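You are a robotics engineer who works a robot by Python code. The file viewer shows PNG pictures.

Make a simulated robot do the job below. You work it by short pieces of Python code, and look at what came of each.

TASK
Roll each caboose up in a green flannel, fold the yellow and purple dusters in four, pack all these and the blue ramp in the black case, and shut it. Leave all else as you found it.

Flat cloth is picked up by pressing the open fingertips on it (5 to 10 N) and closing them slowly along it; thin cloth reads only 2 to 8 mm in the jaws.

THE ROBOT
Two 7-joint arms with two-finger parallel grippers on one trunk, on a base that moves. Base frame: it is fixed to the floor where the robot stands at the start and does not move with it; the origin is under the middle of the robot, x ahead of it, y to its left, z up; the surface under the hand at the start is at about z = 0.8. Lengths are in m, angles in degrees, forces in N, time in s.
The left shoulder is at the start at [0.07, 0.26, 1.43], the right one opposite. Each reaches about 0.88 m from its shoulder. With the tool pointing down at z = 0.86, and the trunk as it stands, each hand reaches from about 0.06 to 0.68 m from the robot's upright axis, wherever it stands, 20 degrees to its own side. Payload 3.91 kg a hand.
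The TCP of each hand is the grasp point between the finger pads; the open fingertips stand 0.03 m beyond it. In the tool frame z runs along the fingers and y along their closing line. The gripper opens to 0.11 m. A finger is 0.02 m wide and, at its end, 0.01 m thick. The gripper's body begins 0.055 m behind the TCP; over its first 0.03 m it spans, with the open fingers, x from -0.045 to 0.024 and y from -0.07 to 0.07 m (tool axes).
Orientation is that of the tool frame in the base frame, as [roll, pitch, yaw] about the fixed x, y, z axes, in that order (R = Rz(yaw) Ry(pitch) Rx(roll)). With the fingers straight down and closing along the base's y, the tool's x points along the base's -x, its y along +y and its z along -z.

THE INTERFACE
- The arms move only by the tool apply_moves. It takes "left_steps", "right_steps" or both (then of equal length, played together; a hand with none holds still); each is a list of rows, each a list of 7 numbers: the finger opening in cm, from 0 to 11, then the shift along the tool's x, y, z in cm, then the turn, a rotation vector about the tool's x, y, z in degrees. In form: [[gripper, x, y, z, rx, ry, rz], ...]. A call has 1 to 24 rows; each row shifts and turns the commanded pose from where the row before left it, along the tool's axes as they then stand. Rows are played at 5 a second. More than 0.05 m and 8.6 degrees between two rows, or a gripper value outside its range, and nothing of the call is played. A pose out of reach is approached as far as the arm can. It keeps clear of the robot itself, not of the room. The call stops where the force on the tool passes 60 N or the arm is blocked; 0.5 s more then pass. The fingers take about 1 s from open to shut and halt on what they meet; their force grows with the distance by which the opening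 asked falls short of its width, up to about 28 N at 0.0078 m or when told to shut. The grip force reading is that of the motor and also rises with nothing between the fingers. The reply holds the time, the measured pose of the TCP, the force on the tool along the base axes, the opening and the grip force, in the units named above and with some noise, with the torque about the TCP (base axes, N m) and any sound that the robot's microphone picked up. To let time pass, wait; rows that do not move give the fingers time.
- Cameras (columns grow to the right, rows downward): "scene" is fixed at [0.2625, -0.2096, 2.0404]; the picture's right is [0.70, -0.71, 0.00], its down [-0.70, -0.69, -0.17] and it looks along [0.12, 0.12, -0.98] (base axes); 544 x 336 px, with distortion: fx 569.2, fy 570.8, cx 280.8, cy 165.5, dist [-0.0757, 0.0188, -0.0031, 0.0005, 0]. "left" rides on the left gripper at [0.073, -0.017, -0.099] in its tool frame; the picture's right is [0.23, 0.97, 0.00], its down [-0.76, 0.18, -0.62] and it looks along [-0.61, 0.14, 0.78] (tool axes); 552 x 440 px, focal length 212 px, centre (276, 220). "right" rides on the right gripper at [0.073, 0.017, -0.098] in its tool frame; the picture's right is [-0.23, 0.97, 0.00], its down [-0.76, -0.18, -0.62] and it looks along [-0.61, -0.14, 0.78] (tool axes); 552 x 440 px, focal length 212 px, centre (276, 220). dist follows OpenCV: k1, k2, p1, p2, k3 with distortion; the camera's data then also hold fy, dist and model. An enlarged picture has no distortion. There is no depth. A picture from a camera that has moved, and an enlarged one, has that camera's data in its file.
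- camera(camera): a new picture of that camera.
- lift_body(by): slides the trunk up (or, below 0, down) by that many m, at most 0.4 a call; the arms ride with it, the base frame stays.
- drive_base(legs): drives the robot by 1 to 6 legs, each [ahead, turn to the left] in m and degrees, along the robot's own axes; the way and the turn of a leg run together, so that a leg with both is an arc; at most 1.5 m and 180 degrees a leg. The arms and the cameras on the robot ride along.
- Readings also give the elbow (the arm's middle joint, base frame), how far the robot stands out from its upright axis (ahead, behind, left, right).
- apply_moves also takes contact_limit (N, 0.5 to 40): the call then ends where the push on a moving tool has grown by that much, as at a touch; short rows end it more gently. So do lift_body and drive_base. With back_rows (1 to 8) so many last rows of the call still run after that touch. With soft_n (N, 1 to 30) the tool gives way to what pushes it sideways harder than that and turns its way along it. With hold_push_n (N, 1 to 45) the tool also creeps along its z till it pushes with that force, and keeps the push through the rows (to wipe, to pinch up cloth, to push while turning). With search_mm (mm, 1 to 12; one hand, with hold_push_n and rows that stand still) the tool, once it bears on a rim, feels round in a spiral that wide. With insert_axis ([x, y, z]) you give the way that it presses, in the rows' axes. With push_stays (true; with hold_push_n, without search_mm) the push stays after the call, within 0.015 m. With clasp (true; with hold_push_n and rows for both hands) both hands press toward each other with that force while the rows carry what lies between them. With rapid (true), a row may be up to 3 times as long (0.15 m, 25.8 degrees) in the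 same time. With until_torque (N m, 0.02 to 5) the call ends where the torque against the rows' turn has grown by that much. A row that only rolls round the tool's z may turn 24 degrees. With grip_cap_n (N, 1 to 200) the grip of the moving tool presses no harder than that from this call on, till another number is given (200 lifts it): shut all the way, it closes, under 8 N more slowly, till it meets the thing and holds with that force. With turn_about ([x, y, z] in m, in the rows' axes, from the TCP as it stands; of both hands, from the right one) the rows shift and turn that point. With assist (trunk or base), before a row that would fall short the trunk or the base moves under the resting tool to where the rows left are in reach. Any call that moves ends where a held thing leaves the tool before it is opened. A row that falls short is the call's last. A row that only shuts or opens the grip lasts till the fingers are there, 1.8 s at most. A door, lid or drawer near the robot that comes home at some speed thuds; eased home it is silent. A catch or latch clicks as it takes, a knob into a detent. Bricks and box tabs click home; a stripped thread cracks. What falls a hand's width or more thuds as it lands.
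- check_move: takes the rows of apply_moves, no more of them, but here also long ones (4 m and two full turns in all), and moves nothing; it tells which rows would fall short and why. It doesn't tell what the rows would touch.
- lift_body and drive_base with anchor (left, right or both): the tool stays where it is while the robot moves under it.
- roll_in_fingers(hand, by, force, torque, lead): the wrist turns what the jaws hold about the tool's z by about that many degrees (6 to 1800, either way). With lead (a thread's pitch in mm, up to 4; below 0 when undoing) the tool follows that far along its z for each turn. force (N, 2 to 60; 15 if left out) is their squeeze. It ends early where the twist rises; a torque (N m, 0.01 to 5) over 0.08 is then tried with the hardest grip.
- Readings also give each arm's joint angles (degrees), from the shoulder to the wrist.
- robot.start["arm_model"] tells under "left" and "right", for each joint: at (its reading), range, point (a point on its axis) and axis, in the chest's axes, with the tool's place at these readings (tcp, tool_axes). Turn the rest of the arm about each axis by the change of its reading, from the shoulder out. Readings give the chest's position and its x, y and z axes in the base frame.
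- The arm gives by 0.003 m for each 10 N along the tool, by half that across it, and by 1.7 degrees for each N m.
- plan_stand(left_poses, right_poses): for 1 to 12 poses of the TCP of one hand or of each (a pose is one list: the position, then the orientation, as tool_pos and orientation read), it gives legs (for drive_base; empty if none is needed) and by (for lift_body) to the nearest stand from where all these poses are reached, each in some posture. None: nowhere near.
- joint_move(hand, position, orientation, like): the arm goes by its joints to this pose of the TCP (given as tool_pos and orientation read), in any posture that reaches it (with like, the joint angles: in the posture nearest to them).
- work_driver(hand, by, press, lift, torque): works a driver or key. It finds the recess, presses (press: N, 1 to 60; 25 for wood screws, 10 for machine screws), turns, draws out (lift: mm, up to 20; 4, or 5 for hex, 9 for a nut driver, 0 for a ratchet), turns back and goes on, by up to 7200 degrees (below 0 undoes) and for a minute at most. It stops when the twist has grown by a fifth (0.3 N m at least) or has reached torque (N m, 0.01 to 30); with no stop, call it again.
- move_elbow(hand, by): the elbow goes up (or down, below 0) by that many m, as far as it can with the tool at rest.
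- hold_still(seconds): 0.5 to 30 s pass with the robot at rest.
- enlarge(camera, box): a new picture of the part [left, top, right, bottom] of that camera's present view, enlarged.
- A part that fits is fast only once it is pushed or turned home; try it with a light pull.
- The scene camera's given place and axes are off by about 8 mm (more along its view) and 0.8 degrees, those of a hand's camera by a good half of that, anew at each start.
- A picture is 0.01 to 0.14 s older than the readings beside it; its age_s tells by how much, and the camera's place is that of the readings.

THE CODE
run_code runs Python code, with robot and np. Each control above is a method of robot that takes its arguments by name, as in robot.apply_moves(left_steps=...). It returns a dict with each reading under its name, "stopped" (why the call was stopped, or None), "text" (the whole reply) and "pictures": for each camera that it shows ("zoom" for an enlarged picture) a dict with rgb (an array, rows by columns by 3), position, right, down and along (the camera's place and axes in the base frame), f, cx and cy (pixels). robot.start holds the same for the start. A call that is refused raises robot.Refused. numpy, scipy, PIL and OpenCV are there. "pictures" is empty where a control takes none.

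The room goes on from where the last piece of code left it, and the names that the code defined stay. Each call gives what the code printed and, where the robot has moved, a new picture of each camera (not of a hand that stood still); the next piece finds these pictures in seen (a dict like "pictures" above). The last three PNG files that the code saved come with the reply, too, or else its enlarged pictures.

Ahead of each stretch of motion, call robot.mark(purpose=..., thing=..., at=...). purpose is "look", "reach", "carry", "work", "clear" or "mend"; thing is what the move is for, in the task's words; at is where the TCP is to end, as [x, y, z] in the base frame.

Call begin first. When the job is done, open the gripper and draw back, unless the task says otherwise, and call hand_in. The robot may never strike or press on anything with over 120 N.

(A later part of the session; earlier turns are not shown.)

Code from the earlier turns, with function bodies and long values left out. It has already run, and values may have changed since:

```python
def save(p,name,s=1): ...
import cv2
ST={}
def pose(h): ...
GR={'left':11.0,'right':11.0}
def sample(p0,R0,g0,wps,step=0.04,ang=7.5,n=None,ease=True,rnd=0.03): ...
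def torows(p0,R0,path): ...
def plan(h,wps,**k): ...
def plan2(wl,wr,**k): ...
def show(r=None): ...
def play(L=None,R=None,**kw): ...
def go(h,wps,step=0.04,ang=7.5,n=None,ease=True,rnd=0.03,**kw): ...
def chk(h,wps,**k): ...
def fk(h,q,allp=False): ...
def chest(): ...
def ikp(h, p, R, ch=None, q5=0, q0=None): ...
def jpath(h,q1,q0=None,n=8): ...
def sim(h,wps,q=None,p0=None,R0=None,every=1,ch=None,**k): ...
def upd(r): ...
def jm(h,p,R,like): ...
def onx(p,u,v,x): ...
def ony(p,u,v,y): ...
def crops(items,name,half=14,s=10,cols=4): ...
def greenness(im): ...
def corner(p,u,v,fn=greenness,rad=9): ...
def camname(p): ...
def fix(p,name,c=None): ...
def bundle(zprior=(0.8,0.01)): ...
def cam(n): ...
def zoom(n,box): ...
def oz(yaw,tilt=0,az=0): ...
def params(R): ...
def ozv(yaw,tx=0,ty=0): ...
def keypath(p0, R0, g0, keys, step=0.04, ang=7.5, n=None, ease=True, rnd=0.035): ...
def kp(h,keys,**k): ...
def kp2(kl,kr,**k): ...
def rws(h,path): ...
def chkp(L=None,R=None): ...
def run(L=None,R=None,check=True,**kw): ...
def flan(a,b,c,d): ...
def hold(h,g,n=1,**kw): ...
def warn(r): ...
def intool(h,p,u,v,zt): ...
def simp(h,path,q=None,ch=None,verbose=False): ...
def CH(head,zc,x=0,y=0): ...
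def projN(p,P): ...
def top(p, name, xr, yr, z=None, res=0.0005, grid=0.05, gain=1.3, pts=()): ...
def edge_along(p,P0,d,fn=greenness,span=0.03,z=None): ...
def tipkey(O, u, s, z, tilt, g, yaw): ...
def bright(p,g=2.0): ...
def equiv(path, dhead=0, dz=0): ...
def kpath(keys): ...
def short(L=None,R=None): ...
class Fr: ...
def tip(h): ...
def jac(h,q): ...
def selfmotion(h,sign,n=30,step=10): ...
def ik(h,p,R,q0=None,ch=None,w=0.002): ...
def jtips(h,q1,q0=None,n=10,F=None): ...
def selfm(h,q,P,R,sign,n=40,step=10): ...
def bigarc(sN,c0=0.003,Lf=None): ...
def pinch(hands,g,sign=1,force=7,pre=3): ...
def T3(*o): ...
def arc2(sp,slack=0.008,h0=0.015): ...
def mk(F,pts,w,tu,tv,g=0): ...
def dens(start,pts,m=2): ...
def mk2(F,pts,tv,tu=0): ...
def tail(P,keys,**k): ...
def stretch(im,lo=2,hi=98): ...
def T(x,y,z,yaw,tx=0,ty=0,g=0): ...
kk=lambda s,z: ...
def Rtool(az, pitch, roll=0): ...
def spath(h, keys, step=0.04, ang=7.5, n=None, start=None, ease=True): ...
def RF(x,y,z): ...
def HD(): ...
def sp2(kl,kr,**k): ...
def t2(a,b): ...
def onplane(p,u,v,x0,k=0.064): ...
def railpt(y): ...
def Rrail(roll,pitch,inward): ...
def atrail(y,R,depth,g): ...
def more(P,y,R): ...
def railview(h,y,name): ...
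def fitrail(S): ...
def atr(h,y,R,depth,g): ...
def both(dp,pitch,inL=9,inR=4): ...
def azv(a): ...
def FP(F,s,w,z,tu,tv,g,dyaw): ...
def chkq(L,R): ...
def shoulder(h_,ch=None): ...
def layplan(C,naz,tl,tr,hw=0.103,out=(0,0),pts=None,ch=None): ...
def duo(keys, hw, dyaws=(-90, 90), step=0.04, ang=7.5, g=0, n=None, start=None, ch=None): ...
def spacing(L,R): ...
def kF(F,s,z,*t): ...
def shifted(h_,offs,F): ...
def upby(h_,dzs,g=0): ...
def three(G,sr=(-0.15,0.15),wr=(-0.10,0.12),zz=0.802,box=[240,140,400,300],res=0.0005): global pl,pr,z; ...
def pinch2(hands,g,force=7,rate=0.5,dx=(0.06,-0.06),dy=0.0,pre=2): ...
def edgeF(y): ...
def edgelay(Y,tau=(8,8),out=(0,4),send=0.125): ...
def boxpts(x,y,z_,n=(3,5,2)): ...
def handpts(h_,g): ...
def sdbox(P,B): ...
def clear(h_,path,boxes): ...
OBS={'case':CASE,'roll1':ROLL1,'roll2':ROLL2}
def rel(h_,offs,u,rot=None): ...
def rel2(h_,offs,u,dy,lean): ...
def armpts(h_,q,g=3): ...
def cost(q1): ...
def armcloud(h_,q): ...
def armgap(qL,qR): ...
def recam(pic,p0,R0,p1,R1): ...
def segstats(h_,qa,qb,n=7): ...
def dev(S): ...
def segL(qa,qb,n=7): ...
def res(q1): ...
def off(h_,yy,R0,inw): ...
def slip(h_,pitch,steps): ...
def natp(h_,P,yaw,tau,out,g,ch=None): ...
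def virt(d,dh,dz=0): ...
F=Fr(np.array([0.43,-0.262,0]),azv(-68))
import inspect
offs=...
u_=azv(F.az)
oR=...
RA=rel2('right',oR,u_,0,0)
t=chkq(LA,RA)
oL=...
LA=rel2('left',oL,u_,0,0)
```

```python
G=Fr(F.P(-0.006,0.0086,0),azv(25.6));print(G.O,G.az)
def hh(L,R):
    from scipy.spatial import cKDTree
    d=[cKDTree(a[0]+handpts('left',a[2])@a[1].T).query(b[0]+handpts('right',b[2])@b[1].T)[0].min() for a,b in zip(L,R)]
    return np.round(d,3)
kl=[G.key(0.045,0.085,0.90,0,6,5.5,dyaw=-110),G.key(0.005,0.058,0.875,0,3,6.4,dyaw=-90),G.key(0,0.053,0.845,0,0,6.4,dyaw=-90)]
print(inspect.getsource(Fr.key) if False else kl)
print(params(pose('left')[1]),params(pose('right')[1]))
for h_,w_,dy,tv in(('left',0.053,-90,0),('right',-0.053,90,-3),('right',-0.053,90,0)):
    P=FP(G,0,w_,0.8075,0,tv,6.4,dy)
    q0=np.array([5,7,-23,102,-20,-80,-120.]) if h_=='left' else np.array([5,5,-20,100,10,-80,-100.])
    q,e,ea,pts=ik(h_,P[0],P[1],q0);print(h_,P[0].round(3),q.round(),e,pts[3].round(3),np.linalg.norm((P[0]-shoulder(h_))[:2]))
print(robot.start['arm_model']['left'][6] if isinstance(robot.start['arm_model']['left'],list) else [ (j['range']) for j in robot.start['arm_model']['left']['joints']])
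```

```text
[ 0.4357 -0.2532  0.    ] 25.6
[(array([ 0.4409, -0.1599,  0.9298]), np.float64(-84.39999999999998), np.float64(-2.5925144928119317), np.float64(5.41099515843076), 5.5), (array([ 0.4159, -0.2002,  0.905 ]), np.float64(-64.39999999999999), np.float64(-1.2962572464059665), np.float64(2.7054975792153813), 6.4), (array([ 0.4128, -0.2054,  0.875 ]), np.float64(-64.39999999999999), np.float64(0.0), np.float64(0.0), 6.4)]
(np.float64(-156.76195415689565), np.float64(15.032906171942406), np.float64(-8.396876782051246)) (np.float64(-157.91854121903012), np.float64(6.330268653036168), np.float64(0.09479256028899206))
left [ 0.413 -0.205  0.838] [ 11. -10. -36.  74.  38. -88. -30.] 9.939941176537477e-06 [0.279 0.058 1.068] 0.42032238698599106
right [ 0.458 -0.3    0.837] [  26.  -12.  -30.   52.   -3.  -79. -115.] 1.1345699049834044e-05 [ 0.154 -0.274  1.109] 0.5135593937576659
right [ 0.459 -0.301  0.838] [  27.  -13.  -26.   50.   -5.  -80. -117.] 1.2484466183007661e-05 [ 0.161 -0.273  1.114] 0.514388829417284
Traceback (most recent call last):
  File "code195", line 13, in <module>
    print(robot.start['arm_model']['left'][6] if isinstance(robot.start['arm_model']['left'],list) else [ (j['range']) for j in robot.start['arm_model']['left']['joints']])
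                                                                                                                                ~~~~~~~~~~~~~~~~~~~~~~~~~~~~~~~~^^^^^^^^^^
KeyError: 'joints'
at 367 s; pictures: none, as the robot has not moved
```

```python
kl=[G.key(0.06,0.10,0.905,0,6,5.5,dyaw=-135),G.key(0.02,0.075,0.895,0,3,6.4,dyaw=-95),G.key(0,0.053,0.85,0,0,6.4,dyaw=-90)]
kr=[G.key(-0.085,-0.005,0.905,0,0,5.0,dyaw=-110),G.key(-0.05,-0.055,0.90,0,-2,6.4,dyaw=10),G.key(-0.012,-0.058,0.885,0,-3,6.4,dyaw=80),G.key(0,-0.053,0.85,0,-3,6.4,dyaw=90)]
print(G.loc(tip('left')),G.loc(tip('right')))
print([k[1] for k in kr],[k[1] for k in kl])
LB,RB=kp2(kl,kr,step=0.04,ang=19)
print(len(LB));print(hh(LB,RB))
clear('left',LB,OBS);clear('right',RB,OBS);simp('left',LB,verbose=True);simp('right',RB,verbose=True)
print(chkq(LB,RB))
```

```text
[0.0969 0.0869 0.8779] [-0.1038  0.0987  0.8772]
[np.float64(-84.39999999999999), np.float64(35.599999999999994), np.float64(105.60000000000002), np.float64(115.60000000000002)] [np.float64(-109.39999999999998), np.float64(-69.39999999999998), np.float64(-64.39999999999999)]
16
[0.043 0.035 0.033 0.033 0.046 0.054 0.053 0.049 0.038 0.024 0.013 0.004
 0.009 0.009 0.009 0.005]
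left {'case': (0.093, 1), 'roll1': (0.087, 1), 'roll2': (0.163, 1), 'yellow': (0.051, 16), 'wall': 0.208, 'minz': 0.85}
right {'case': (0.214, 1), 'roll1': (0.099, 16), 'roll2': (0.223, 1), 'yellow': (0.074, 1), 'wall': 0.083, 'minz': 0.8495}
1 [ 0.475 -0.129  0.909] [  5.   5. -20. 102. -39. -92. -58.] 0.0 el [0.31 0.16 1.05] j5pt [ 0.44 -0.03  1.08]
2 [ 0.471 -0.131  0.913] [  4.   1. -17. 102. -37. -96. -58.] 0.0 el [0.29 0.15 1.05] j5pt [ 0.43 -0.04  1.08]
3 [ 0.467 -0.133  0.917] [   4.   -2.  -14.  101.  -34. -100.  -56.] 0.0 el [0.28 0.13 1.05] j5pt [ 0.43 -0.05  1.09]
4 [ 0.463 -0.134  0.921] [   5.   -4.  -13.  101.  -32. -103.  -54.] 0.0 el [0.28 0.12 1.05] j5pt [ 0.43 -0.06  1.09]
5 [ 0.458 -0.136  0.925] [   5.   -6.  -13.  100.  -29. -106.  -50.] 0.0 el [0.27 0.11 1.05] j5pt [ 0.43 -0.07  1.09]
6 [ 0.454 -0.139  0.928] [   6.   -7.  -13.   99.  -26. -109.  -45.] 0.0 el [0.27 0.1  1.06] j5pt [ 0.43 -0.07  1.09]
7 [ 0.449 -0.143  0.93 ] [   7.   -8.  -13.   98.  -23. -111.  -40.] 0.0 el [0.27 0.09 1.06] j5pt [ 0.43 -0.08  1.1 ]
8 [ 0.445 -0.147  0.931] [   7.   -8.  -15.   98.  -21. -112.  -34.] 0.0 el [0.27 0.09 1.06] j5pt [ 0.42 -0.09  1.1 ]
9 [ 0.44  -0.152  0.931] [   8.   -8.  -16.   97.  -18. -112.  -27.] 0.0 el [0.28 0.08 1.06] j5pt [ 0.42 -0.1   1.1 ]
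10 [ 0.435 -0.159  0.93 ] [   8.   -8.  -18.   96.  -16. -112.  -20.] 0.0 el [0.28 0.08 1.06] j5pt [ 0.42 -0.1   1.1 ]
11 [ 0.43  -0.166  0.927] [   8.   -8.  -21.   96.  -13. -110.  -13.] 0.0 el [0.28 0.08 1.06] j5pt [ 0.41 -0.11  1.09]
12 [ 0.425 -0.175  0.922] [   9.   -7.  -23.   94.  -10. -109.   -6.] 0.0 el [0.28 0.08 1.06] j5pt [ 0.4  -0.11  1.09]
13 [ 0.42  -0.185  0.912] [   9.   -7.  -26.   92.   -8. -106.    0.] 0.0 el [0.29 0.08 1.06] j5pt [ 0.4  -0.12  1.08]
14 [ 0.417 -0.194  0.899] [  10.   -7.  -27.   89.   -7. -102.    3.] 0.0 el [0.29 0.08 1.06] j5pt [ 0.39 -0.13  1.07]
15 [ 0.414 -0.202  0.886] [ 10.  -7. -29.  86.  -6. -99.   5.] 0.0 el [0.29 0.08 1.06] j5pt [ 0.39 -0.13  1.06]
16 [ 0.413 -0.205  0.88 ] [ 10.  -7. -29.  85.  -5. -97.   6.] 0.0 el [0.29 0.08 1.06] j5pt [ 0.39 -0.13  1.06]
left 16 rows; err 0.0 elbow [0.27 0.08 1.05] [0.31 0.16 1.06] j5pt y -0.13 j5 -39.0 -5.0 j6 -112.0 end q [ 10.  -7. -29.  85.  -5. -97.   6.]
1 [ 0.305 -0.221  0.911] [   5.    3.  -50.  104.   25. -100.  139.] 0.0 el [-0.01 -0.27  1.05] j5pt [ 0.21 -0.21  1.08]
2 [ 0.322 -0.242  0.918] [   6.    1.  -43.  102.   18. -103.  120.] 0.0 el [ 0.01 -0.26  1.05] j5pt [ 0.24 -0.23  1.09]
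3 [ 0.338 -0.264  0.925] [   8.   -2.  -37.  100.   11. -105.  102.] 0.0 el [ 0.03 -0.26  1.05] j5pt [ 0.26 -0.25  1.09]
4 [ 0.352 -0.281  0.93 ] [   9.   -4.  -31.   97.    4. -106.   85.] 0.0 el [ 0.04 -0.26  1.06] j5pt [ 0.28 -0.27  1.1 ]
5 [ 0.363 -0.292  0.932] [  11.   -6.  -27.   94.   -2. -106.   69.] 0.0 el [ 0.06 -0.26  1.06] j5pt [ 0.29 -0.28  1.1 ]
6 [ 0.373 -0.3    0.933] [  12.   -8.  -24.   92.   -9. -106.   54.] 0.0 el [ 0.07 -0.25  1.07] j5pt [ 0.3 -0.3  1.1]
7 [ 0.382 -0.306  0.933] [  13.   -9.  -20.   90.  -16. -105.   39.] 0.0 el [ 0.08 -0.25  1.07] j5pt [ 0.31 -0.31  1.1 ]
8 [ 0.39  -0.31   0.932] [  15.  -10.  -17.   87.  -24. -105.   25.] 0.0 el [ 0.09 -0.25  1.07] j5pt [ 0.31 -0.32  1.1 ]
9 [ 0.399 -0.314  0.931] [  16.  -11.  -16.   85.  -28. -104.   10.] 0.0 el [ 0.1  -0.26  1.08] j5pt [ 0.32 -0.32  1.1 ]
10 [ 0.407 -0.317  0.93 ] [  18.  -11.  -15.   82.  -32. -103.   -5.] 0.0 el [ 0.11 -0.26  1.08] j5pt [ 0.33 -0.33  1.1 ]
11 [ 0.416 -0.318  0.928] [  20.  -12.  -14.   79.  -38. -102.  -18.] 0.0 el [ 0.12 -0.26  1.09] j5pt [ 0.34 -0.34  1.1 ]
12 [ 0.424 -0.318  0.925] [  22.  -12.  -13.   75.  -45. -101.  -30.] 0.0 el [ 0.13 -0.27  1.09] j5pt [ 0.35 -0.35  1.1 ]
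13 [ 0.434 -0.316  0.922] [ 25. -12. -13.  70. -53. -98. -40.] 0.0 el [ 0.14 -0.28  1.1 ] j5pt [ 0.37 -0.35  1.1 ]
14 [ 0.443 -0.311  0.915] [ 28. -11. -16.  64. -59. -95. -50.] 0.0 el [ 0.16 -0.29  1.11] j5pt [ 0.38 -0.36  1.1 ]
15 [ 0.454 -0.304  0.896] [ 33.  -9. -25.  56. -59. -85. -61.] 0.0 el [ 0.17 -0.31  1.13] j5pt [ 0.4  -0.35  1.09]
16 [ 0.458 -0.3    0.88 ] [ 34.  -8. -31.  52. -55. -79. -65.] 0.0 el [ 0.18 -0.32  1.13] j5pt [ 0.4  -0.35  1.09]
right 16 rows; err 0.0 elbow [-0.01 -0.32  1.05] [ 0.18 -0.25  1.13] j5pt y -0.36 j5 -59.0 25.0 j6 -106.0 end q [ 34.  -8. -31.  52. -55. -79. -65.]
left hand would fall short: row 10, 11, 12, 13, 14, 15, 16 (row 10: the arm would meet the robot's body; short by 0.008 m and 7.0 degrees; the last pose is in reach with the trunk moved by -0.05 m; with assist the robot looks for a place from which the rows are in reach)
right hand would fall short: row 9, 10, 11, 12, 13, 14, 15, 16 (row 9: the arm would meet the robot's body; short by 0.007 m and 14.0 degrees; another posture of the arm reaches the last pose; with assist the robot looks for a place from which the rows are in reach)
at 367 s; pictures: scene
```

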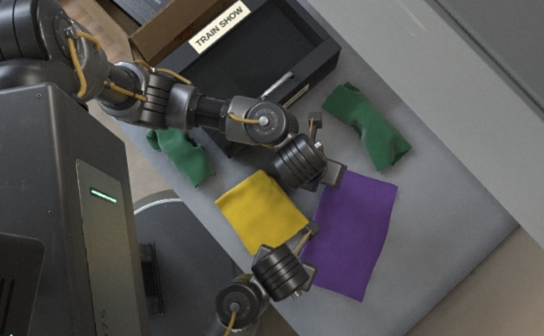

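```python
def nk(h_,P,yaw,tau,out,g,ch=None):
    p,R,g=natp(h_,P,yaw,tau,out,g,ch);y,tx,ty=params(R);y+=360*round((yaw-y)/360);return (p,y,tx,ty,g)
az=G.az
kl=[nk('left',G.P(0.07,0.095,0.882),az-140,16,2,5.5),nk('left',G.P(0.025,0.08,0.875),az-100,14,3,6.4),nk('left',G.P(0.003,0.058,0.85),az-90,8,2,6.4),nk('left',G.P(0,0.053,0.825),az-90,3,1,6.4)]
kr=[nk('right',G.P(-0.09,0.0,0.885),az-110,14,3,5.0),nk('right',G.P(-0.06,-0.055,0.88),az+10,14,5,6.4),nk('right',G.P(-0.015,-0.06,0.858),az+82,9,4,6.4),nk('right',G.P(0,-0.053,0.825),az+90,3,3,6.4)]
LB,RB=kp2(kl,kr,step=0.04,ang=19)
print(len(LB));print(hh(LB,RB))
clear('left',LB,OBS);clear('right',RB,OBS);simp('left',LB,verbose=True);simp('right',RB,verbose=True)
print(chkq(LB,RB));print(chkq(LB,None));print(chkq(None,RB))
```

```text
16
[0.047 0.047 0.049 0.058 0.066 0.074 0.07  0.065 0.056 0.042 0.028 0.018
 0.013 0.009 0.013 0.007]
left {'case': (0.081, 6), 'roll1': (0.087, 1), 'roll2': (0.152, 10), 'yellow': (0.034, 16), 'wall': 0.211, 'minz': 0.8238}
right {'case': (0.214, 1), 'roll1': (0.095, 16), 'roll2': (0.22, 1), 'yellow': (0.071, 1), 'wall': 0.085, 'minz': 0.8236}
1 [ 0.475 -0.129  0.907] [  5.   7. -23. 103. -39. -89. -56.] 0.0 el [0.32 0.17 1.05] j5pt [ 0.44 -0.02  1.08]
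2 [ 0.471 -0.129  0.908] [  4.   6. -22. 103. -36. -89. -52.] 0.0 el [0.31 0.17 1.05] j5pt [ 0.43 -0.02  1.08]
3 [ 0.467 -0.13   0.908] [  3.   5. -21. 104. -33. -89. -48.] 0.0 el [0.3  0.17 1.05] j5pt [ 0.43 -0.02  1.08]
4 [ 0.462 -0.13   0.909] [  2.   5. -21. 105. -30. -89. -44.] 0.0 el [0.29 0.17 1.05] j5pt [ 0.42 -0.02  1.08]
5 [ 0.457 -0.132  0.909] [  1.   4. -21. 105. -27. -89. -40.] 0.0 el [0.28 0.17 1.05] j5pt [ 0.41 -0.02  1.08]
6 [ 0.452 -0.134  0.909] [  0.   4. -21. 106. -24. -89. -36.] 0.0 el [0.28 0.17 1.05] j5pt [ 0.41 -0.02  1.08]
7 [ 0.447 -0.138  0.909] [  0.   3. -23. 106. -21. -89. -30.] 0.0 el [0.28 0.17 1.05] j5pt [ 0.4  -0.02  1.08]
8 [ 0.441 -0.143  0.908] [  0.   3. -24. 105. -17. -89. -25.] 0.0 el [0.28 0.17 1.05] j5pt [ 0.39 -0.03  1.07]
9 [ 0.435 -0.148  0.907] [  1.   3. -27. 105. -14. -89. -18.] 0.0 el [0.28 0.17 1.05] j5pt [ 0.39 -0.04  1.07]
10 [ 0.429 -0.155  0.906] [  1.   4. -29. 104. -10. -89. -12.] 0.0 el [0.28 0.17 1.05] j5pt [ 0.38 -0.04  1.07]
11 [ 0.423 -0.163  0.902] [  2.   3. -32. 103.  -6. -90.  -6.] 0.0 el [0.28 0.16 1.05] j5pt [ 0.37 -0.05  1.07]
12 [ 0.417 -0.174  0.897] [  4.   2. -34. 100.  -3. -90.  -0.] 0.0 el [0.29 0.15 1.05] j5pt [ 0.37 -0.07  1.07]
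13 [ 0.414 -0.186  0.887] [  5.   0. -35.  96.  -1. -90.   3.] 0.0 el [0.29 0.13 1.05] j5pt [ 0.37 -0.09  1.06]
14 [ 0.411 -0.196  0.876] [  7.  -2. -34.  91.   1. -90.   4.] 0.0 el [0.29 0.12 1.05] j5pt [ 0.37 -0.1   1.05]
15 [ 0.411 -0.202  0.862] [  8.  -4. -33.  85.   1. -90.   4.] 0.0 el [0.29 0.1  1.06] j5pt [ 0.37 -0.12  1.04]
16 [ 0.412 -0.204  0.855] [  9.  -5. -33.  83.   0. -90.   4.] 0.0 el [0.29 0.09 1.06] j5pt [ 0.38 -0.12  1.04]
left 16 rows; err 0.0 elbow [0.28 0.09 1.05] [0.32 0.17 1.06] j5pt y -0.12 j5 -39.0 1.0 j6 -90.0 end q [  9.  -5. -33.  83.   0. -90.   4.]
1 [ 0.303 -0.22   0.908] [  4.   4. -51. 105.  25. -98. 140.] 0.0 el [-0.02 -0.27  1.05] j5pt [ 0.21 -0.21  1.08]
2 [ 0.316 -0.241  0.91 ] [  4.   4. -46. 104.  17. -96. 123.] 0.0 el [-0.02 -0.27  1.05] j5pt [ 0.21 -0.23  1.08]
3 [ 0.329 -0.261  0.912] [  4.   3. -41. 104.  10. -94. 107.] 0.0 el [-0.01 -0.27  1.05] j5pt [ 0.22 -0.25  1.08]
4 [ 0.341 -0.277  0.913] [  4.   2. -36. 102.   1. -92.  92.] 0.0 el [-0.01 -0.27  1.05] j5pt [ 0.23 -0.27  1.08]
5 [ 0.351 -0.288  0.913] [  5.   1. -33. 101.  -7. -91.  79.] 0.0 el [ 0.   -0.27  1.05] j5pt [ 0.23 -0.28  1.08]
6 [ 0.36  -0.297  0.913] [  7.   1. -30.  99. -15. -91.  66.] 0.0 el [ 0.01 -0.28  1.05] j5pt [ 0.24 -0.29  1.08]
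7 [ 0.368 -0.304  0.912] [  8.   0. -28.  97. -24. -90.  53.] 0.0 el [ 0.02 -0.28  1.06] j5pt [ 0.25 -0.31  1.08]
8 [ 0.376 -0.309  0.911] [ 10.  -0. -26.  94. -33. -90.  42.] 0.0 el [ 0.03 -0.29  1.06] j5pt [ 0.26 -0.32  1.08]
9 [ 0.384 -0.314  0.91 ] [ 13.  -1. -25.  91. -41. -89.  31.] 0.0 el [ 0.05 -0.29  1.06] j5pt [ 0.28 -0.33  1.09]
10 [ 0.393 -0.317  0.908] [ 16.  -1. -25.  88. -50. -88.  20.] 0.0 el [ 0.06 -0.3   1.07] j5pt [ 0.29 -0.34  1.09]
11 [ 0.402 -0.319  0.906] [ 19.  -0. -27.  83. -57. -86.  11.] 0.0 el [ 0.08 -0.32  1.08] j5pt [ 0.31 -0.36  1.09]
12 [ 0.412 -0.32   0.902] [ 24.   0. -30.  78. -64. -83.   2.] 0.0 el [ 0.1  -0.33  1.09] j5pt [ 0.33 -0.36  1.1 ]
13 [ 0.424 -0.317  0.897] [ 29.   1. -36.  72. -67. -78.  -9.] 0.0 el [ 0.12 -0.35  1.11] j5pt [ 0.36 -0.36  1.1 ]
14 [ 0.436 -0.313  0.889] [ 34.   1. -44.  65. -68. -71. -22.] 0.0 el [ 0.15 -0.36  1.13] j5pt [ 0.38 -0.36  1.1 ]
15 [ 0.451 -0.305  0.87 ] [ 40.  -2. -51.  53. -64. -63. -39.] 0.0 el [ 0.18 -0.36  1.15] j5pt [ 0.41 -0.35  1.1 ]
16 [ 0.457 -0.299  0.855] [ 43.  -6. -53.  43. -60. -59. -47.] 0.0 el [ 0.2  -0.35  1.16] j5pt [ 0.42 -0.35  1.09]
right 16 rows; err 0.0 elbow [-0.02 -0.36  1.05] [ 0.2  -0.27  1.16] j5pt y -0.36 j5 -68.0 25.0 j6 -98.0 end q [ 43.  -6. -53.  43. -60. -59. -47.]
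every row is in reach
left hand would fall short: row 13, 14, 15, 16 (row 13: the arm would meet the other arm; short by 0.014 m and 5.0 degrees; the last pose is in reach with the trunk moved by -0.1 m; with assist the robot looks for a place from which the rows are in reach)
every row is in reach
at 367 s; pictures: scene
```

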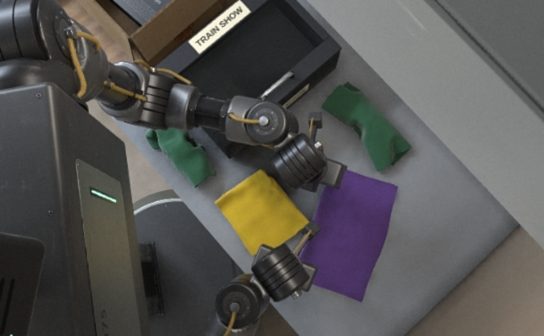

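```python
for tau in(24,32):
    kr=[nk('right',G.P(-0.10,0.03,0.885),az-160,tau,3,5.0),nk('right',G.P(-0.075,-0.04,0.88),az-30,tau,4,6.4),nk('right',G.P(-0.025,-0.06,0.865),az+85,tau-6,4,6.4),nk('right',G.P(0,-0.053,0.825),az+90,3,3,6.4)]
    LB,RB=kp2(kl,kr,step=0.04,ang=19)
    print(len(LB));print(hh(LB,RB))
    clear('right',RB,OBS);simp('right',RB,verbose=True)
    print(chkq(LB,RB))
```

```text
17
[0.057 0.066 0.068 0.071 0.074 0.079 0.077 0.07  0.064 0.046 0.03  0.013
 0.013 0.011 0.01  0.005 0.007]
right {'case': (0.219, 1), 'roll1': (0.095, 17), 'roll2': (0.224, 1), 'yellow': (0.073, 1), 'wall': 0.084, 'minz': 0.8236}
1 [ 0.304 -0.227  0.909] [  3.   6. -52. 107.  26. -93. 141.] 0.0 el [-0.03 -0.28  1.05] j5pt [ 0.19 -0.21  1.07]
2 [ 0.316 -0.254  0.911] [  0.   8. -46. 108.  17. -85. 128.] 0.0 el [-0.05 -0.28  1.05] j5pt [ 0.18 -0.24  1.07]
3 [ 0.326 -0.268  0.911] [  1.   8. -42. 108.   7. -82. 117.] 0.0 el [-0.05 -0.29  1.05] j5pt [ 0.18 -0.26  1.07]
4 [ 0.334 -0.279  0.911] [  2.   9. -40. 107.  -2. -80. 107.] 0.0 el [-0.05 -0.3   1.05] j5pt [ 0.19 -0.27  1.07]
5 [ 0.342 -0.287  0.91 ] [  4.  10. -39. 105. -11. -79.  98.] 0.0 el [-0.04 -0.31  1.05] j5pt [ 0.19 -0.29  1.07]
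6 [ 0.349 -0.294  0.91 ] [  7.  11. -39. 104. -20. -79.  89.] 0.0 el [-0.03 -0.33  1.06] j5pt [ 0.21 -0.31  1.07]
7 [ 0.357 -0.301  0.909] [ 10.  12. -39. 102. -29. -78.  80.] 0.0 el [-0.01 -0.34  1.06] j5pt [ 0.22 -0.32  1.08]
8 [ 0.365 -0.306  0.908] [ 13.  12. -41.  99. -38. -77.  72.] 0.0 el [ 0.   -0.36  1.07] j5pt [ 0.23 -0.34  1.08]
9 [ 0.373 -0.31   0.906] [ 18.  13. -44.  97. -45. -75.  64.] 0.0 el [ 0.02 -0.37  1.08] j5pt [ 0.25 -0.35  1.09]
10 [ 0.381 -0.314  0.905] [ 23.  14. -48.  94. -51. -73.  56.] 0.0 el [ 0.04 -0.39  1.09] j5pt [ 0.27 -0.35  1.1 ]
11 [ 0.39  -0.315  0.903] [ 28.  14. -53.  91. -56. -70.  47.] 0.0 el [ 0.06 -0.41  1.1 ] j5pt [ 0.29 -0.36  1.11]
12 [ 0.398 -0.316  0.901] [ 33.  14. -59.  88. -58. -66.  36.] 0.0 el [ 0.09 -0.42  1.12] j5pt [ 0.31 -0.36  1.11]
13 [ 0.408 -0.316  0.899] [ 38.  13. -66.  85. -60. -62.  24.] 0.0 el [ 0.11 -0.43  1.14] j5pt [ 0.33 -0.36  1.12]
14 [ 0.418 -0.315  0.895] [ 43.  12. -71.  80. -61. -57.  11.] 0.0 el [ 0.13 -0.44  1.16] j5pt [ 0.35 -0.35  1.12]
15 [ 0.43  -0.312  0.888] [ 47.   9. -77.  74. -61. -51.  -3.] 0.0 el [ 0.16 -0.43  1.17] j5pt [ 0.37 -0.35  1.13]
16 [ 0.448 -0.305  0.868] [ 51.   1. -80.  56. -64. -42. -18.] 0.0 el [ 0.21 -0.4   1.19] j5pt [ 0.42 -0.34  1.12]
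17 [ 0.457 -0.299  0.855] [ 53.  -6. -80.  41. -64. -36. -26.] 0.0 el [ 0.23 -0.36  1.2 ] j5pt [ 0.45 -0.33  1.11]
right 17 rows; err 0.0 elbow [-0.05 -0.44  1.05] [ 0.23 -0.28  1.2 ] j5pt y -0.36 j5 -64.0 26.0 j6 -93.0 end q [ 53.  -6. -80.  41. -64. -36. -26.]
every row is in reach
17
[0.059 0.075 0.077 0.08  0.08  0.085 0.08  0.071 0.064 0.046 0.024 0.017
 0.015 0.01  0.005 0.006 0.007]
right {'case': (0.217, 1), 'roll1': (0.095, 17), 'roll2': (0.221, 1), 'yellow': (0.072, 1), 'wall': 0.085, 'minz': 0.8236}
1 [ 0.302 -0.224  0.908] [  2.   7. -52. 108.  26. -92. 142.] 0.0 el [-0.04 -0.28  1.05] j5pt [ 0.18 -0.21  1.07]
2 [ 0.311 -0.25   0.909] [ -1.  10. -47. 110.  16. -79. 133.] 0.0 el [-0.07 -0.29  1.05] j5pt [ 0.16 -0.23  1.07]
3 [ 0.32  -0.265  0.909] [  0.  14. -48. 110.   8. -73. 126.] 0.0 el [-0.07 -0.31  1.05] j5pt [ 0.15 -0.26  1.06]
4 [ 0.329 -0.276  0.909] [  5.  18. -52. 109.   3. -71. 119.] 0.0 el [-0.06 -0.35  1.06] j5pt [ 0.16 -0.28  1.06]
5 [ 0.337 -0.285  0.908] [ 10.  21. -57. 107.  -2. -69. 111.] 0.0 el [-0.05 -0.38  1.07] j5pt [ 0.17 -0.3   1.06]
6 [ 0.344 -0.293  0.908] [ 16.  23. -61. 106.  -8. -69. 103.] 0.0 el [-0.03 -0.41  1.08] j5pt [ 0.18 -0.31  1.07]
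7 [ 0.352 -0.299  0.907] [ 21.  24. -66. 105. -14. -68.  95.] 0.0 el [-0.01 -0.43  1.1 ] j5pt [ 0.2  -0.33  1.08]
8 [ 0.36  -0.305  0.906] [ 26.  24. -70. 103. -20. -67.  87.] 0.0 el [ 0.01 -0.45  1.11] j5pt [ 0.21 -0.34  1.08]
9 [ 0.368 -0.309  0.905] [ 32.  24. -75. 101. -25. -66.  78.] 0.0 el [ 0.03 -0.46  1.13] j5pt [ 0.23 -0.34  1.09]
10 [ 0.377 -0.313  0.903] [ 37.  24. -80.  99. -30. -64.  69.] 0.0 el [ 0.06 -0.47  1.14] j5pt [ 0.25 -0.35  1.1 ]
11 [ 0.386 -0.315  0.901] [ 43.  22. -86.  96. -34. -61.  59.] 0.0 el [ 0.08 -0.48  1.16] j5pt [ 0.27 -0.35  1.11]
12 [ 0.395 -0.316  0.899] [ 48.  20. -91.  94. -37. -58.  49.] 0.0 el [ 0.11 -0.48  1.18] j5pt [ 0.29 -0.35  1.11]
13 [ 0.404 -0.315  0.897] [ 53.  18. -97.  91. -40. -55.  38.] 0.0 el [ 0.14 -0.48  1.2 ] j5pt [ 0.31 -0.34  1.12]
14 [ 0.415 -0.314  0.893] [  57.   14. -102.   87.  -42.  -50.   26.] 0.0 el [ 0.16 -0.48  1.22] j5pt [ 0.33 -0.34  1.12]
15 [ 0.427 -0.312  0.886] [  61.   10. -106.   81.  -46.  -42.   14.] 0.0 el [ 0.19 -0.46  1.23] j5pt [ 0.36 -0.33  1.13]
16 [ 0.447 -0.304  0.867] [  62.   -0. -108.   63.  -54.  -26.    2.] 0.0 el [ 0.23 -0.41  1.24] j5pt [ 0.41 -0.31  1.13]
17 [ 0.457 -0.299  0.855] [  62.   -9. -109.   44.  -59.  -14.   -6.] 0.0 el [ 0.26 -0.36  1.24] j5pt [ 0.45 -0.3   1.12]
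right 17 rows; err 0.0 elbow [-0.07 -0.48  1.05] [ 0.26 -0.28  1.24] j5pt y -0.35 j5 -59.0 26.0 j6 -92.0 end q [  62.   -9. -109.   44.  -59.  -14.   -6.]
every row is in reach
at 367 s; pictures: scene
```

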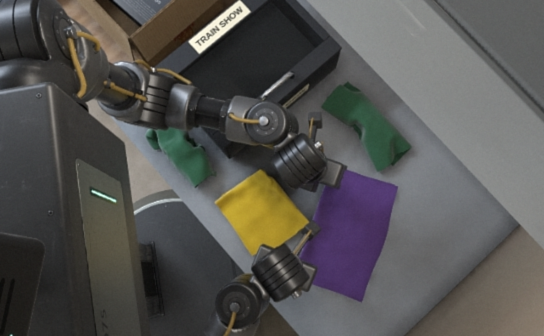

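```python
from scipy.spatial import cKDTree
Ph=natp('right',G.P(-0.012,-0.066,0.862),az+90,8,3,3.6)
q1,e,ea,pts=ikp('right',Ph[0],Ph[1],q5=8);print(q1.round(),e,ea,pts[3].round(3))
jpath('right',q1)
c,C=chest();q0=np.array(ST['right_joint angles']);pL,RL=pose('left');HL=pL+handpts('left',3.6)@RL.T
JP=[]
for t in np.linspace(0,1,13):
    a,B=fk('right',q0+(q1-q0)*t);JP.append((C@a+c,C@B,3.6))
print([round(float(cKDTree(HL).query(a+handpts('right',g)@B.T)[0].min()),3) for a,B,g in JP])
clear('right',JP,OBS)
```

```text
[  20.   -9.  -31.   72.    8.  -87. -126.] 7.010432891821715e-14 6.323482701759624e-12 [ 0.116 -0.273  1.087]
0.0 tcp [ 0.296 -0.209  0.907] z [ 0.11  0.   -0.99] el [-0.018 -0.277  1.049] wr [ 0.275 -0.209  1.096]
0.12 tcp [ 0.32  -0.228  0.903] z [ 0.12 -0.03 -0.99] el [ 0.    -0.277  1.051] wr [ 0.297 -0.222  1.092]
0.25 tcp [ 0.342 -0.246  0.9  ] z [ 0.12 -0.06 -0.99] el [ 0.017 -0.276  1.054] wr [ 0.319 -0.234  1.089]
0.38 tcp [ 0.363 -0.262  0.898] z [ 0.13 -0.08 -0.99] el [ 0.035 -0.276  1.058] wr [ 0.339 -0.247  1.086]
0.5 tcp [ 0.383 -0.277  0.896] z [ 0.13 -0.09 -0.99] el [ 0.052 -0.276  1.062] wr [ 0.358 -0.26   1.084]
0.62 tcp [ 0.401 -0.29   0.895] z [ 0.13 -0.1  -0.99] el [ 0.068 -0.275  1.067] wr [ 0.377 -0.272  1.083]
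0.75 tcp [ 0.418 -0.301  0.894] z [ 0.13 -0.09 -0.99] el [ 0.084 -0.275  1.073] wr [ 0.394 -0.283  1.081]
0.88 tcp [ 0.434 -0.31   0.893] z [ 0.13 -0.09 -0.99] el [ 0.1   -0.274  1.08 ] wr [ 0.41  -0.293  1.08 ]
1.0 tcp [ 0.45  -0.316  0.892] z [ 0.13 -0.07 -0.99] el [ 0.116 -0.273  1.087] wr [ 0.425 -0.302  1.08 ]
[0.05, 0.033, 0.031, 0.038, 0.039, 0.034, 0.026, 0.024, 0.033, 0.048, 0.057, 0.058, 0.048]
right {'case': (0.199, 3), 'roll1': (0.131, 13), 'roll2': (0.21, 1), 'yellow': (0.068, 2), 'wall': 0.078, 'minz': 0.8584}
at 367 s; pictures: none, as the robot has not moved
```

```python
robot.mark(purpose='reach',thing='purple duster',at=[float(x) for x in G.P(0,-0.053,0.8375)])
try:
    r=jm('right',Ph[0],Ph[1],q1);show(r)
except robot.Refused as e: print('refused',e)
```

```text
refused it found no way there; nothing moved
at 367 s; pictures: scene
```

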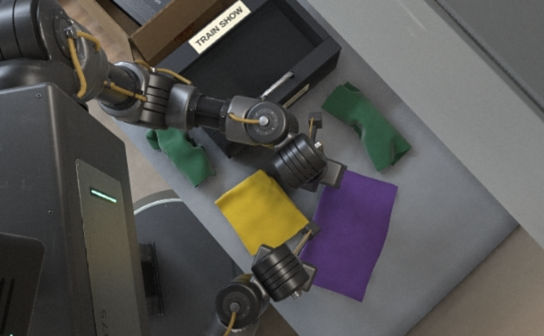

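```python
def jchk(h_,Ph,q5=0,g=3.6,q0=None,boxes=None):
    q1,e,ea,pts=ikp(h_,Ph[0],Ph[1],q5=q5,q0=q0);print(q1.round(),round(e,4),round(ea,2),'elbow',pts[3].round(3))
    c,C=chest();qs=np.array(ST[h_+'_joint angles']);o='left' if h_=='right' else 'right';pL,RL=pose(o);HL=pL+handpts(o,GR[o])@RL.T
    JP=[]
    for t in np.linspace(0,1,13):
        a,B=fk(h_,qs+(q1-qs)*t);JP.append((C@a+c,C@B,g))
    print([round(float(cKDTree(HL).query(a+handpts(h_,g)@B.T)[0].min()),3) for a,B,g in JP]);clear(h_,JP,boxes or OBS);return q1,JP
for s_,w_,o_ in((-0.055,-0.07,0),(-0.07,-0.06,0),(-0.09,-0.06,0)):
    Ph=natp('right',G.P(s_,w_,0.868),az+90,8,o_,3.6);print(Ph[0].round(3));q1,JP=jchk('right',Ph,q5=5)
```

```text
[ 0.412 -0.339  0.898]
[  15.   -7.  -24.   82.    5.  -90. -131.] 0.0 0.0 elbow [ 0.082 -0.27   1.072]
[0.05, 0.036, 0.037, 0.047, 0.051, 0.049, 0.039, 0.041, 0.061, 0.081, 0.088, 0.082, 0.066]
right {'case': (0.2, 1), 'roll1': (0.171, 12), 'roll2': (0.21, 1), 'yellow': (0.068, 1), 'wall': 0.049, 'minz': 0.8642}
[ 0.394 -0.337  0.898]
[  13.   -5.  -24.   86.    5.  -91. -131.] 0.0 0.0 elbow [ 0.065 -0.268  1.066]
[0.05, 0.038, 0.038, 0.05, 0.056, 0.052, 0.042, 0.049, 0.068, 0.087, 0.09, 0.077, 0.066]
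right {'case': (0.2, 1), 'roll1': (0.181, 12), 'roll2': (0.21, 1), 'yellow': (0.068, 1), 'wall': 0.051, 'minz': 0.8642}
[ 0.376 -0.345  0.898]
[  11.   -4.  -23.   89.    5.  -92. -132.] 0.0 0.0 elbow [ 0.049 -0.268  1.061]
[0.05, 0.039, 0.04, 0.055, 0.061, 0.059, 0.05, 0.059, 0.08, 0.099, 0.101, 0.086, 0.08]
right {'case': (0.2, 1), 'roll1': (0.195, 12), 'roll2': (0.21, 1), 'yellow': (0.068, 1), 'wall': 0.042, 'minz': 0.8642}
at 367 s; pictures: none, as the robot has not moved
```

```python
Ph=natp('right',G.P(-0.062,-0.06,0.868),az+90,8,0,3.6);q1,JP=jchk('right',Ph,q5=8)
try:
    r=jm('right',Ph[0],Ph[1],q1);show(r)
except robot.Refused as e: print('refused',e)
```

```text
[  14.   -6.  -25.   84.    8.  -91. -133.] 0.0 0.0 elbow [ 0.072 -0.267  1.068]
[0.05, 0.037, 0.037, 0.049, 0.054, 0.049, 0.039, 0.045, 0.064, 0.082, 0.086, 0.075, 0.061]
right {'case': (0.2, 1), 'roll1': (0.176, 12), 'roll2': (0.21, 1), 'yellow': (0.068, 1), 'wall': 0.054, 'minz': 0.8642}
  !! stops so far: 1
left [0.4775, -0.1292, 0.9065] [166.2, -10.4, 24.5] F [0.4, 0.4, 0.0] w 0.0355 gf 0.0 el [0.321, 0.173, 1.054] q [5.6, 7.3, -23.0, 102.2, -40.3, -89.3, -57.5]
right [0.4015, -0.3336, 0.8977] [-173.4, -4.7, -64.8] F [-0.1, -0.1, 0.5] w 0.0365 gf 0.0 el [0.071, -0.269, 1.068] q [13.5, -6.0, -21.6, 84.3, -6.8, -91.0, -121.5]
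t 372.7 base [0.0415, 0.0086, -35.1] chest [0.0398, 0.0087, 1.4258] out [0.56, 0.28, 0.36, 0.32]
at 373 s; pictures: scene, right
```

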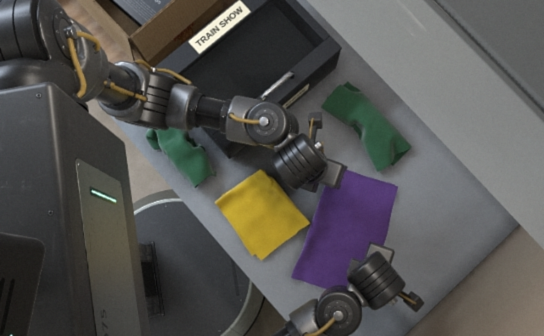

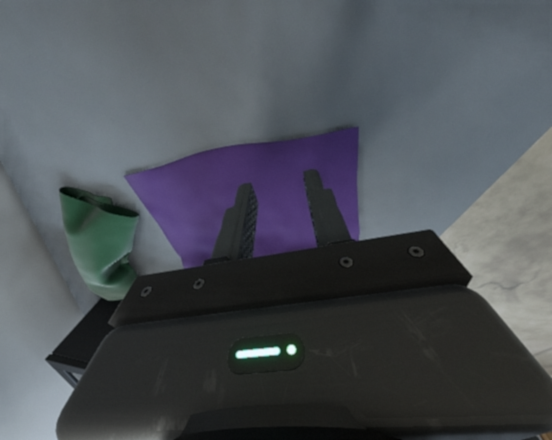

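```python
kl=[nk('left',G.P(0.06,0.092,0.875),az-135,15,2,5.5),nk('left',G.P(0.015,0.068,0.855),az-95,9,2,6.4),nk('left',G.P(0,0.055,0.825),az-90,2,0,6.4),nk('left',G.P(0,0.055,0.8085),az-90,0,0,6.4)]
kr=[nk('right',G.P(-0.02,-0.062,0.85),az+90,6,3,6.4),nk('right',G.P(0,-0.055,0.825),az+90,1,2,6.4),nk('right',G.P(0,-0.055,0.8085),az+90,0,2,6.4)]
LB,RB=kp2(kl,kr,step=0.03,ang=8)
print(len(LB));print(hh(LB,RB))
clear('left',LB,OBS);clear('right',RB,OBS);simp('left',LB);simp('right',RB)
print(chkq(LB,RB))
print(np.round(params(LB[-1][1]),1),np.round(params(RB[-1][1]),1))
three(G,(-0.16,0.16),(-0.12,0.12),box=[270,140,450,320],res=0.0005)
```

```text
14
[0.059 0.053 0.05  0.048 0.047 0.047 0.045 0.044 0.042 0.039 0.037 0.031
 0.015 0.004]
left {'case': (0.083, 6), 'roll1': (0.087, 1), 'roll2': (0.153, 9), 'yellow': (0.029, 14), 'wall': 0.21, 'minz': 0.8085}
right {'case': (0.26, 14), 'roll1': (0.083, 14), 'roll2': (0.317, 14), 'yellow': (0.122, 14), 'wall': 0.056, 'minz': 0.8074}
left 14 rows; err 0.0 elbow [0.28 0.08 1.05] [0.32 0.17 1.06] j5pt y -0.13 j5 -39.0 1.0 j6 -91.0 end q [ 10.  -6. -31.  77.   1. -89.   2.]
right 14 rows; err 0.0 elbow [ 0.07 -0.28  1.07] [ 0.16 -0.27  1.11] j5pt y -0.32 j5 -7.0 -3.0 j6 -91.0 end q [  28.  -13.  -28.   50.   -3.  -80. -117.]
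every row is in reach
[-64.4   0.    0. ] [115.6  -0.2  -2. ]
at 373 s; pictures: scene, a.png
```

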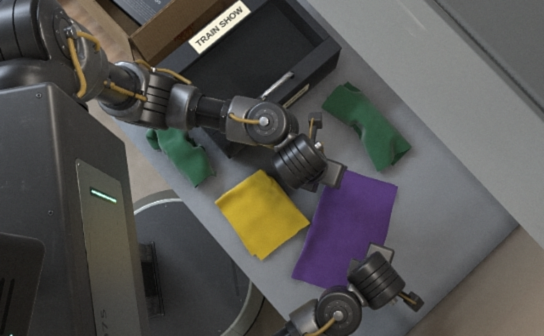

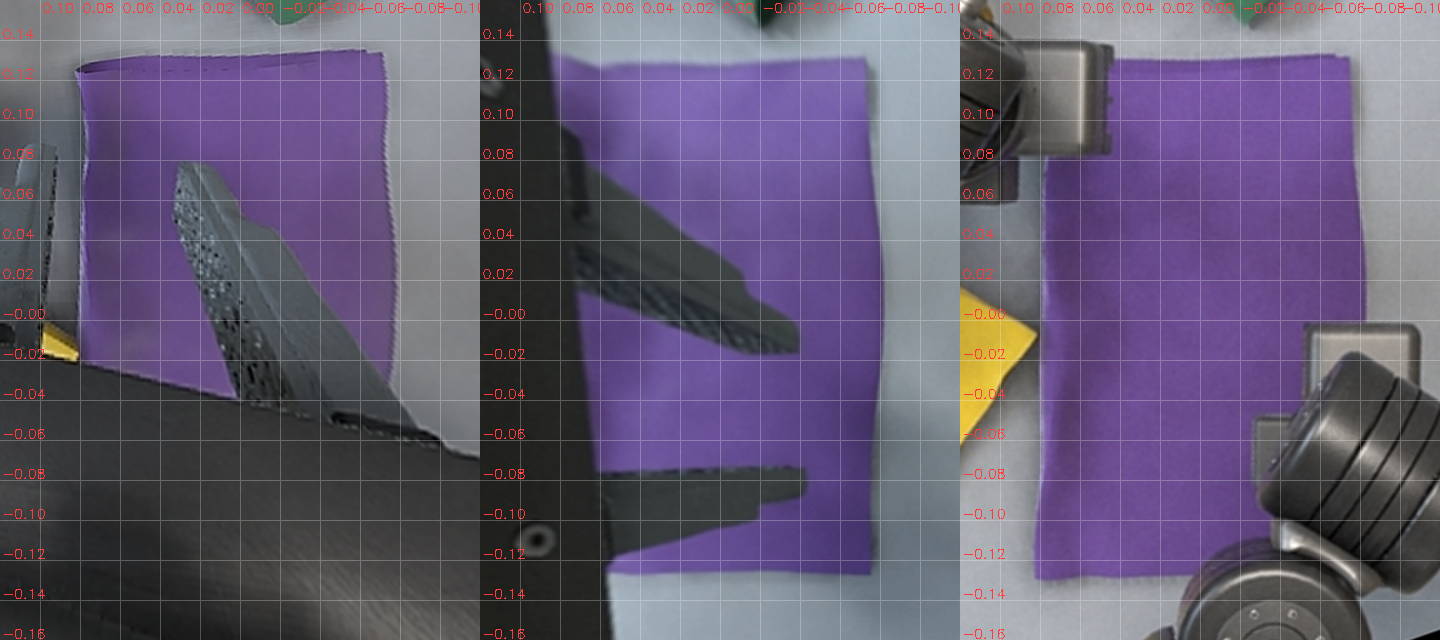

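```python
G=Fr(G.P(0.001,0.001,0),azv(G.az))
kl=[nk('left',G.P(0.06,0.092,0.875),az-135,15,2,5.5),nk('left',G.P(0.015,0.068,0.855),az-95,9,2,6.4),nk('left',G.P(0,0.055,0.825),az-90,2,0,6.4),nk('left',G.P(0,0.055,0.8085),az-90,0,0,6.4)]
kr=[nk('right',G.P(-0.02,-0.062,0.85),az+90,6,3,6.4),nk('right',G.P(0,-0.055,0.825),az+90,1,2,6.4),nk('right',G.P(0,-0.055,0.8085),az+90,0,2,6.4)]
LB,RB=kp2(kl,kr,step=0.03,ang=8)
robot.mark(purpose='reach',thing='purple duster',at=[float(x) for x in LB[-1][0]])
r=run(LB,RB)
print(G.loc(tip('left')),G.loc(tip('right')))
three(G,(-0.16,0.16),(-0.12,0.12),box=[270,140,450,320],res=0.0005)
```

```text
left 14 rows; err 0.0 elbow [0.28 0.08 1.05] [0.32 0.17 1.06] j5pt y -0.13 j5 -39.0 1.0 j6 -91.0 end q [ 10.  -6. -31.  78.   1. -90.   2.]
right 14 rows; err 0.0 elbow [ 0.07 -0.28  1.07] [ 0.16 -0.27  1.11] j5pt y -0.32 j5 -7.0 -3.0 j6 -91.0 end q [  28.  -13.  -29.   49.   -3.  -80. -117.]
check: every row is in reach
  !! stops so far: 1
left [0.4136, -0.2021, 0.8382] [179.7, 0.1, 115.6] F [0.3, 0.4, 0.2] w 0.0636 gf 0.1 el [0.291, 0.082, 1.062] q [10.2, -6.0, -31.3, 77.7, 0.8, -89.4, 1.9]
right [0.4599, -0.3015, 0.8386] [178.8, -2.0, -64.5] F [-0.2, 0.0, 0.5] w 0.0641 gf 0.1 el [0.165, -0.288, 1.118] q [29.3, -11.4, -30.1, 48.3, -16.3, -78.8, -103.1]
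t 377.0 base [0.0415, 0.0086, -35.1] chest [0.0399, 0.0085, 1.426] out [0.6, 0.28, 0.32, 0.33]
[0.0013 0.0546 0.8082] [-0.0007 -0.056   0.8086]
at 377 s; pictures: scene, right, left, a.png
```

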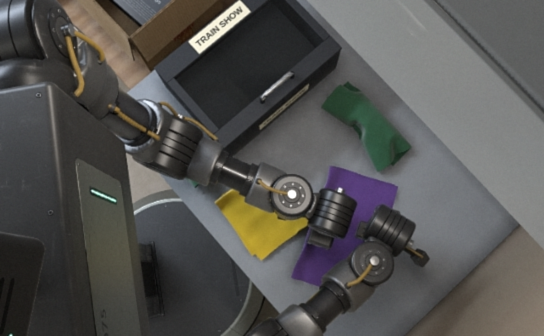

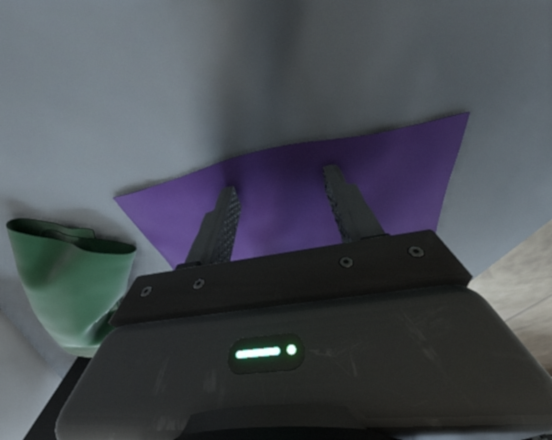

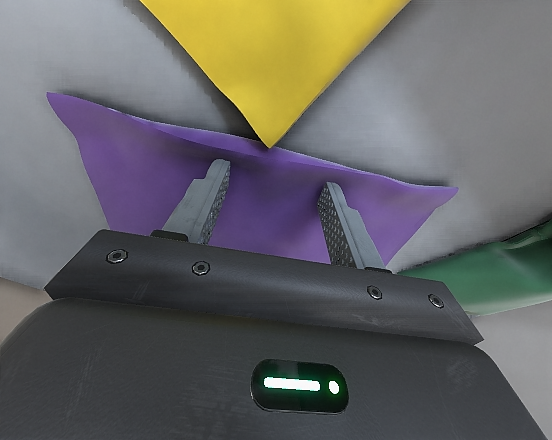

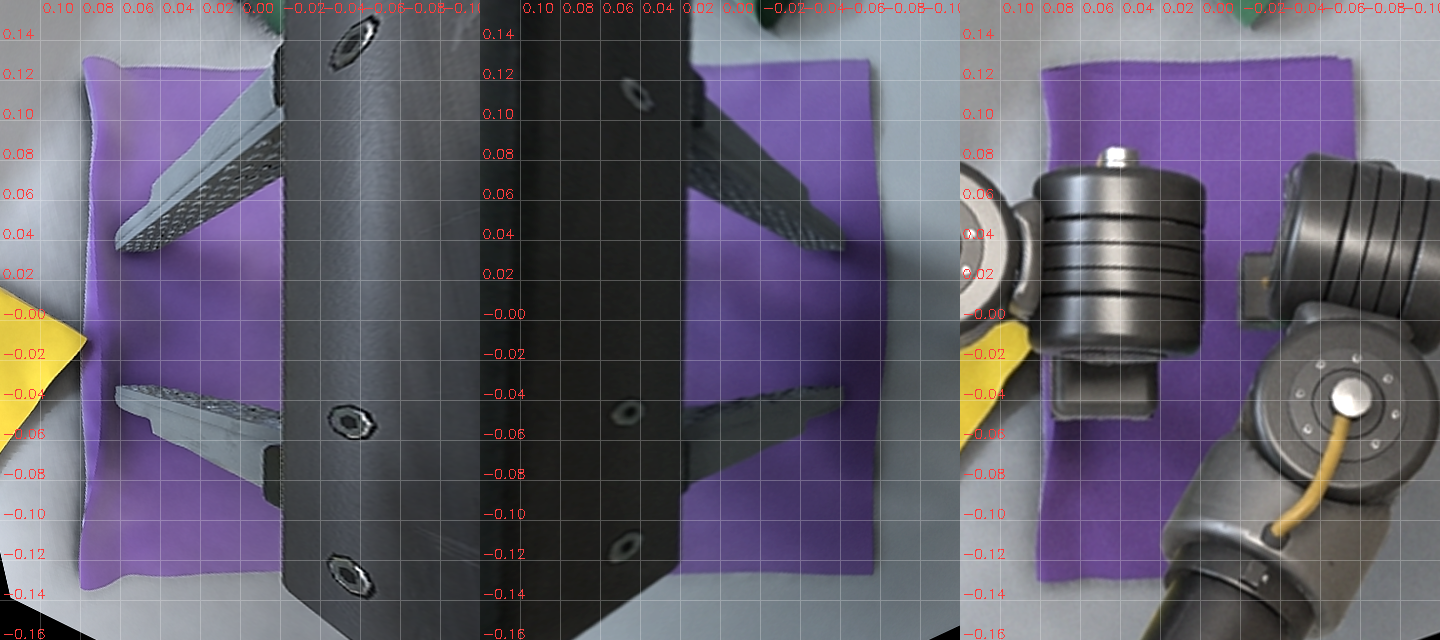

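```python
robot.mark(purpose='work',thing='purple duster',at=pose('right')[0].tolist())
r=pinch2(('left','right'),6.4,dx=(0.015,0.015))
print(G.loc(tip('left')),G.loc(tip('right')))
three(G,(-0.16,0.16),(-0.12,0.12),box=[270,140,450,320],res=0.0005)
zl=zoom('left',[160,100,400,260]);zr=zoom('right',[160,100,400,260])
save(bright(zl,1.1),'l.png',1.4);save(bright(zr,1.5),'r.png',1.4)
```

```text
!! stops so far: 1
left [0.4122, -0.202, 0.832] [179.7, 0.4, 115.5] F [1.2, -1.6, 5.0] w 0.0058 gf 4.7 el [0.29, 0.082, 1.062] q [10.2, -6.0, -31.4, 76.4, 0.7, -87.9, 1.9]
right [0.4606, -0.3017, 0.8321] [178.9, -1.6, -64.3] F [-2.2, 2.2, 7.0] w 0.0108 gf 28.1 el [0.171, -0.289, 1.123] q [30.4, -11.8, -29.9, 44.9, -16.5, -76.6, -103.4]
t 387.9 base [0.0415, 0.0086, -35.1] chest [0.0384, 0.0094, 1.426] out [0.6, 0.28, 0.32, 0.33]
[0.0001 0.0551 0.802 ] [-0.0001 -0.0563  0.8021]
at 388 s; pictures: scene, right, left, a.png, l.png, r.png
```

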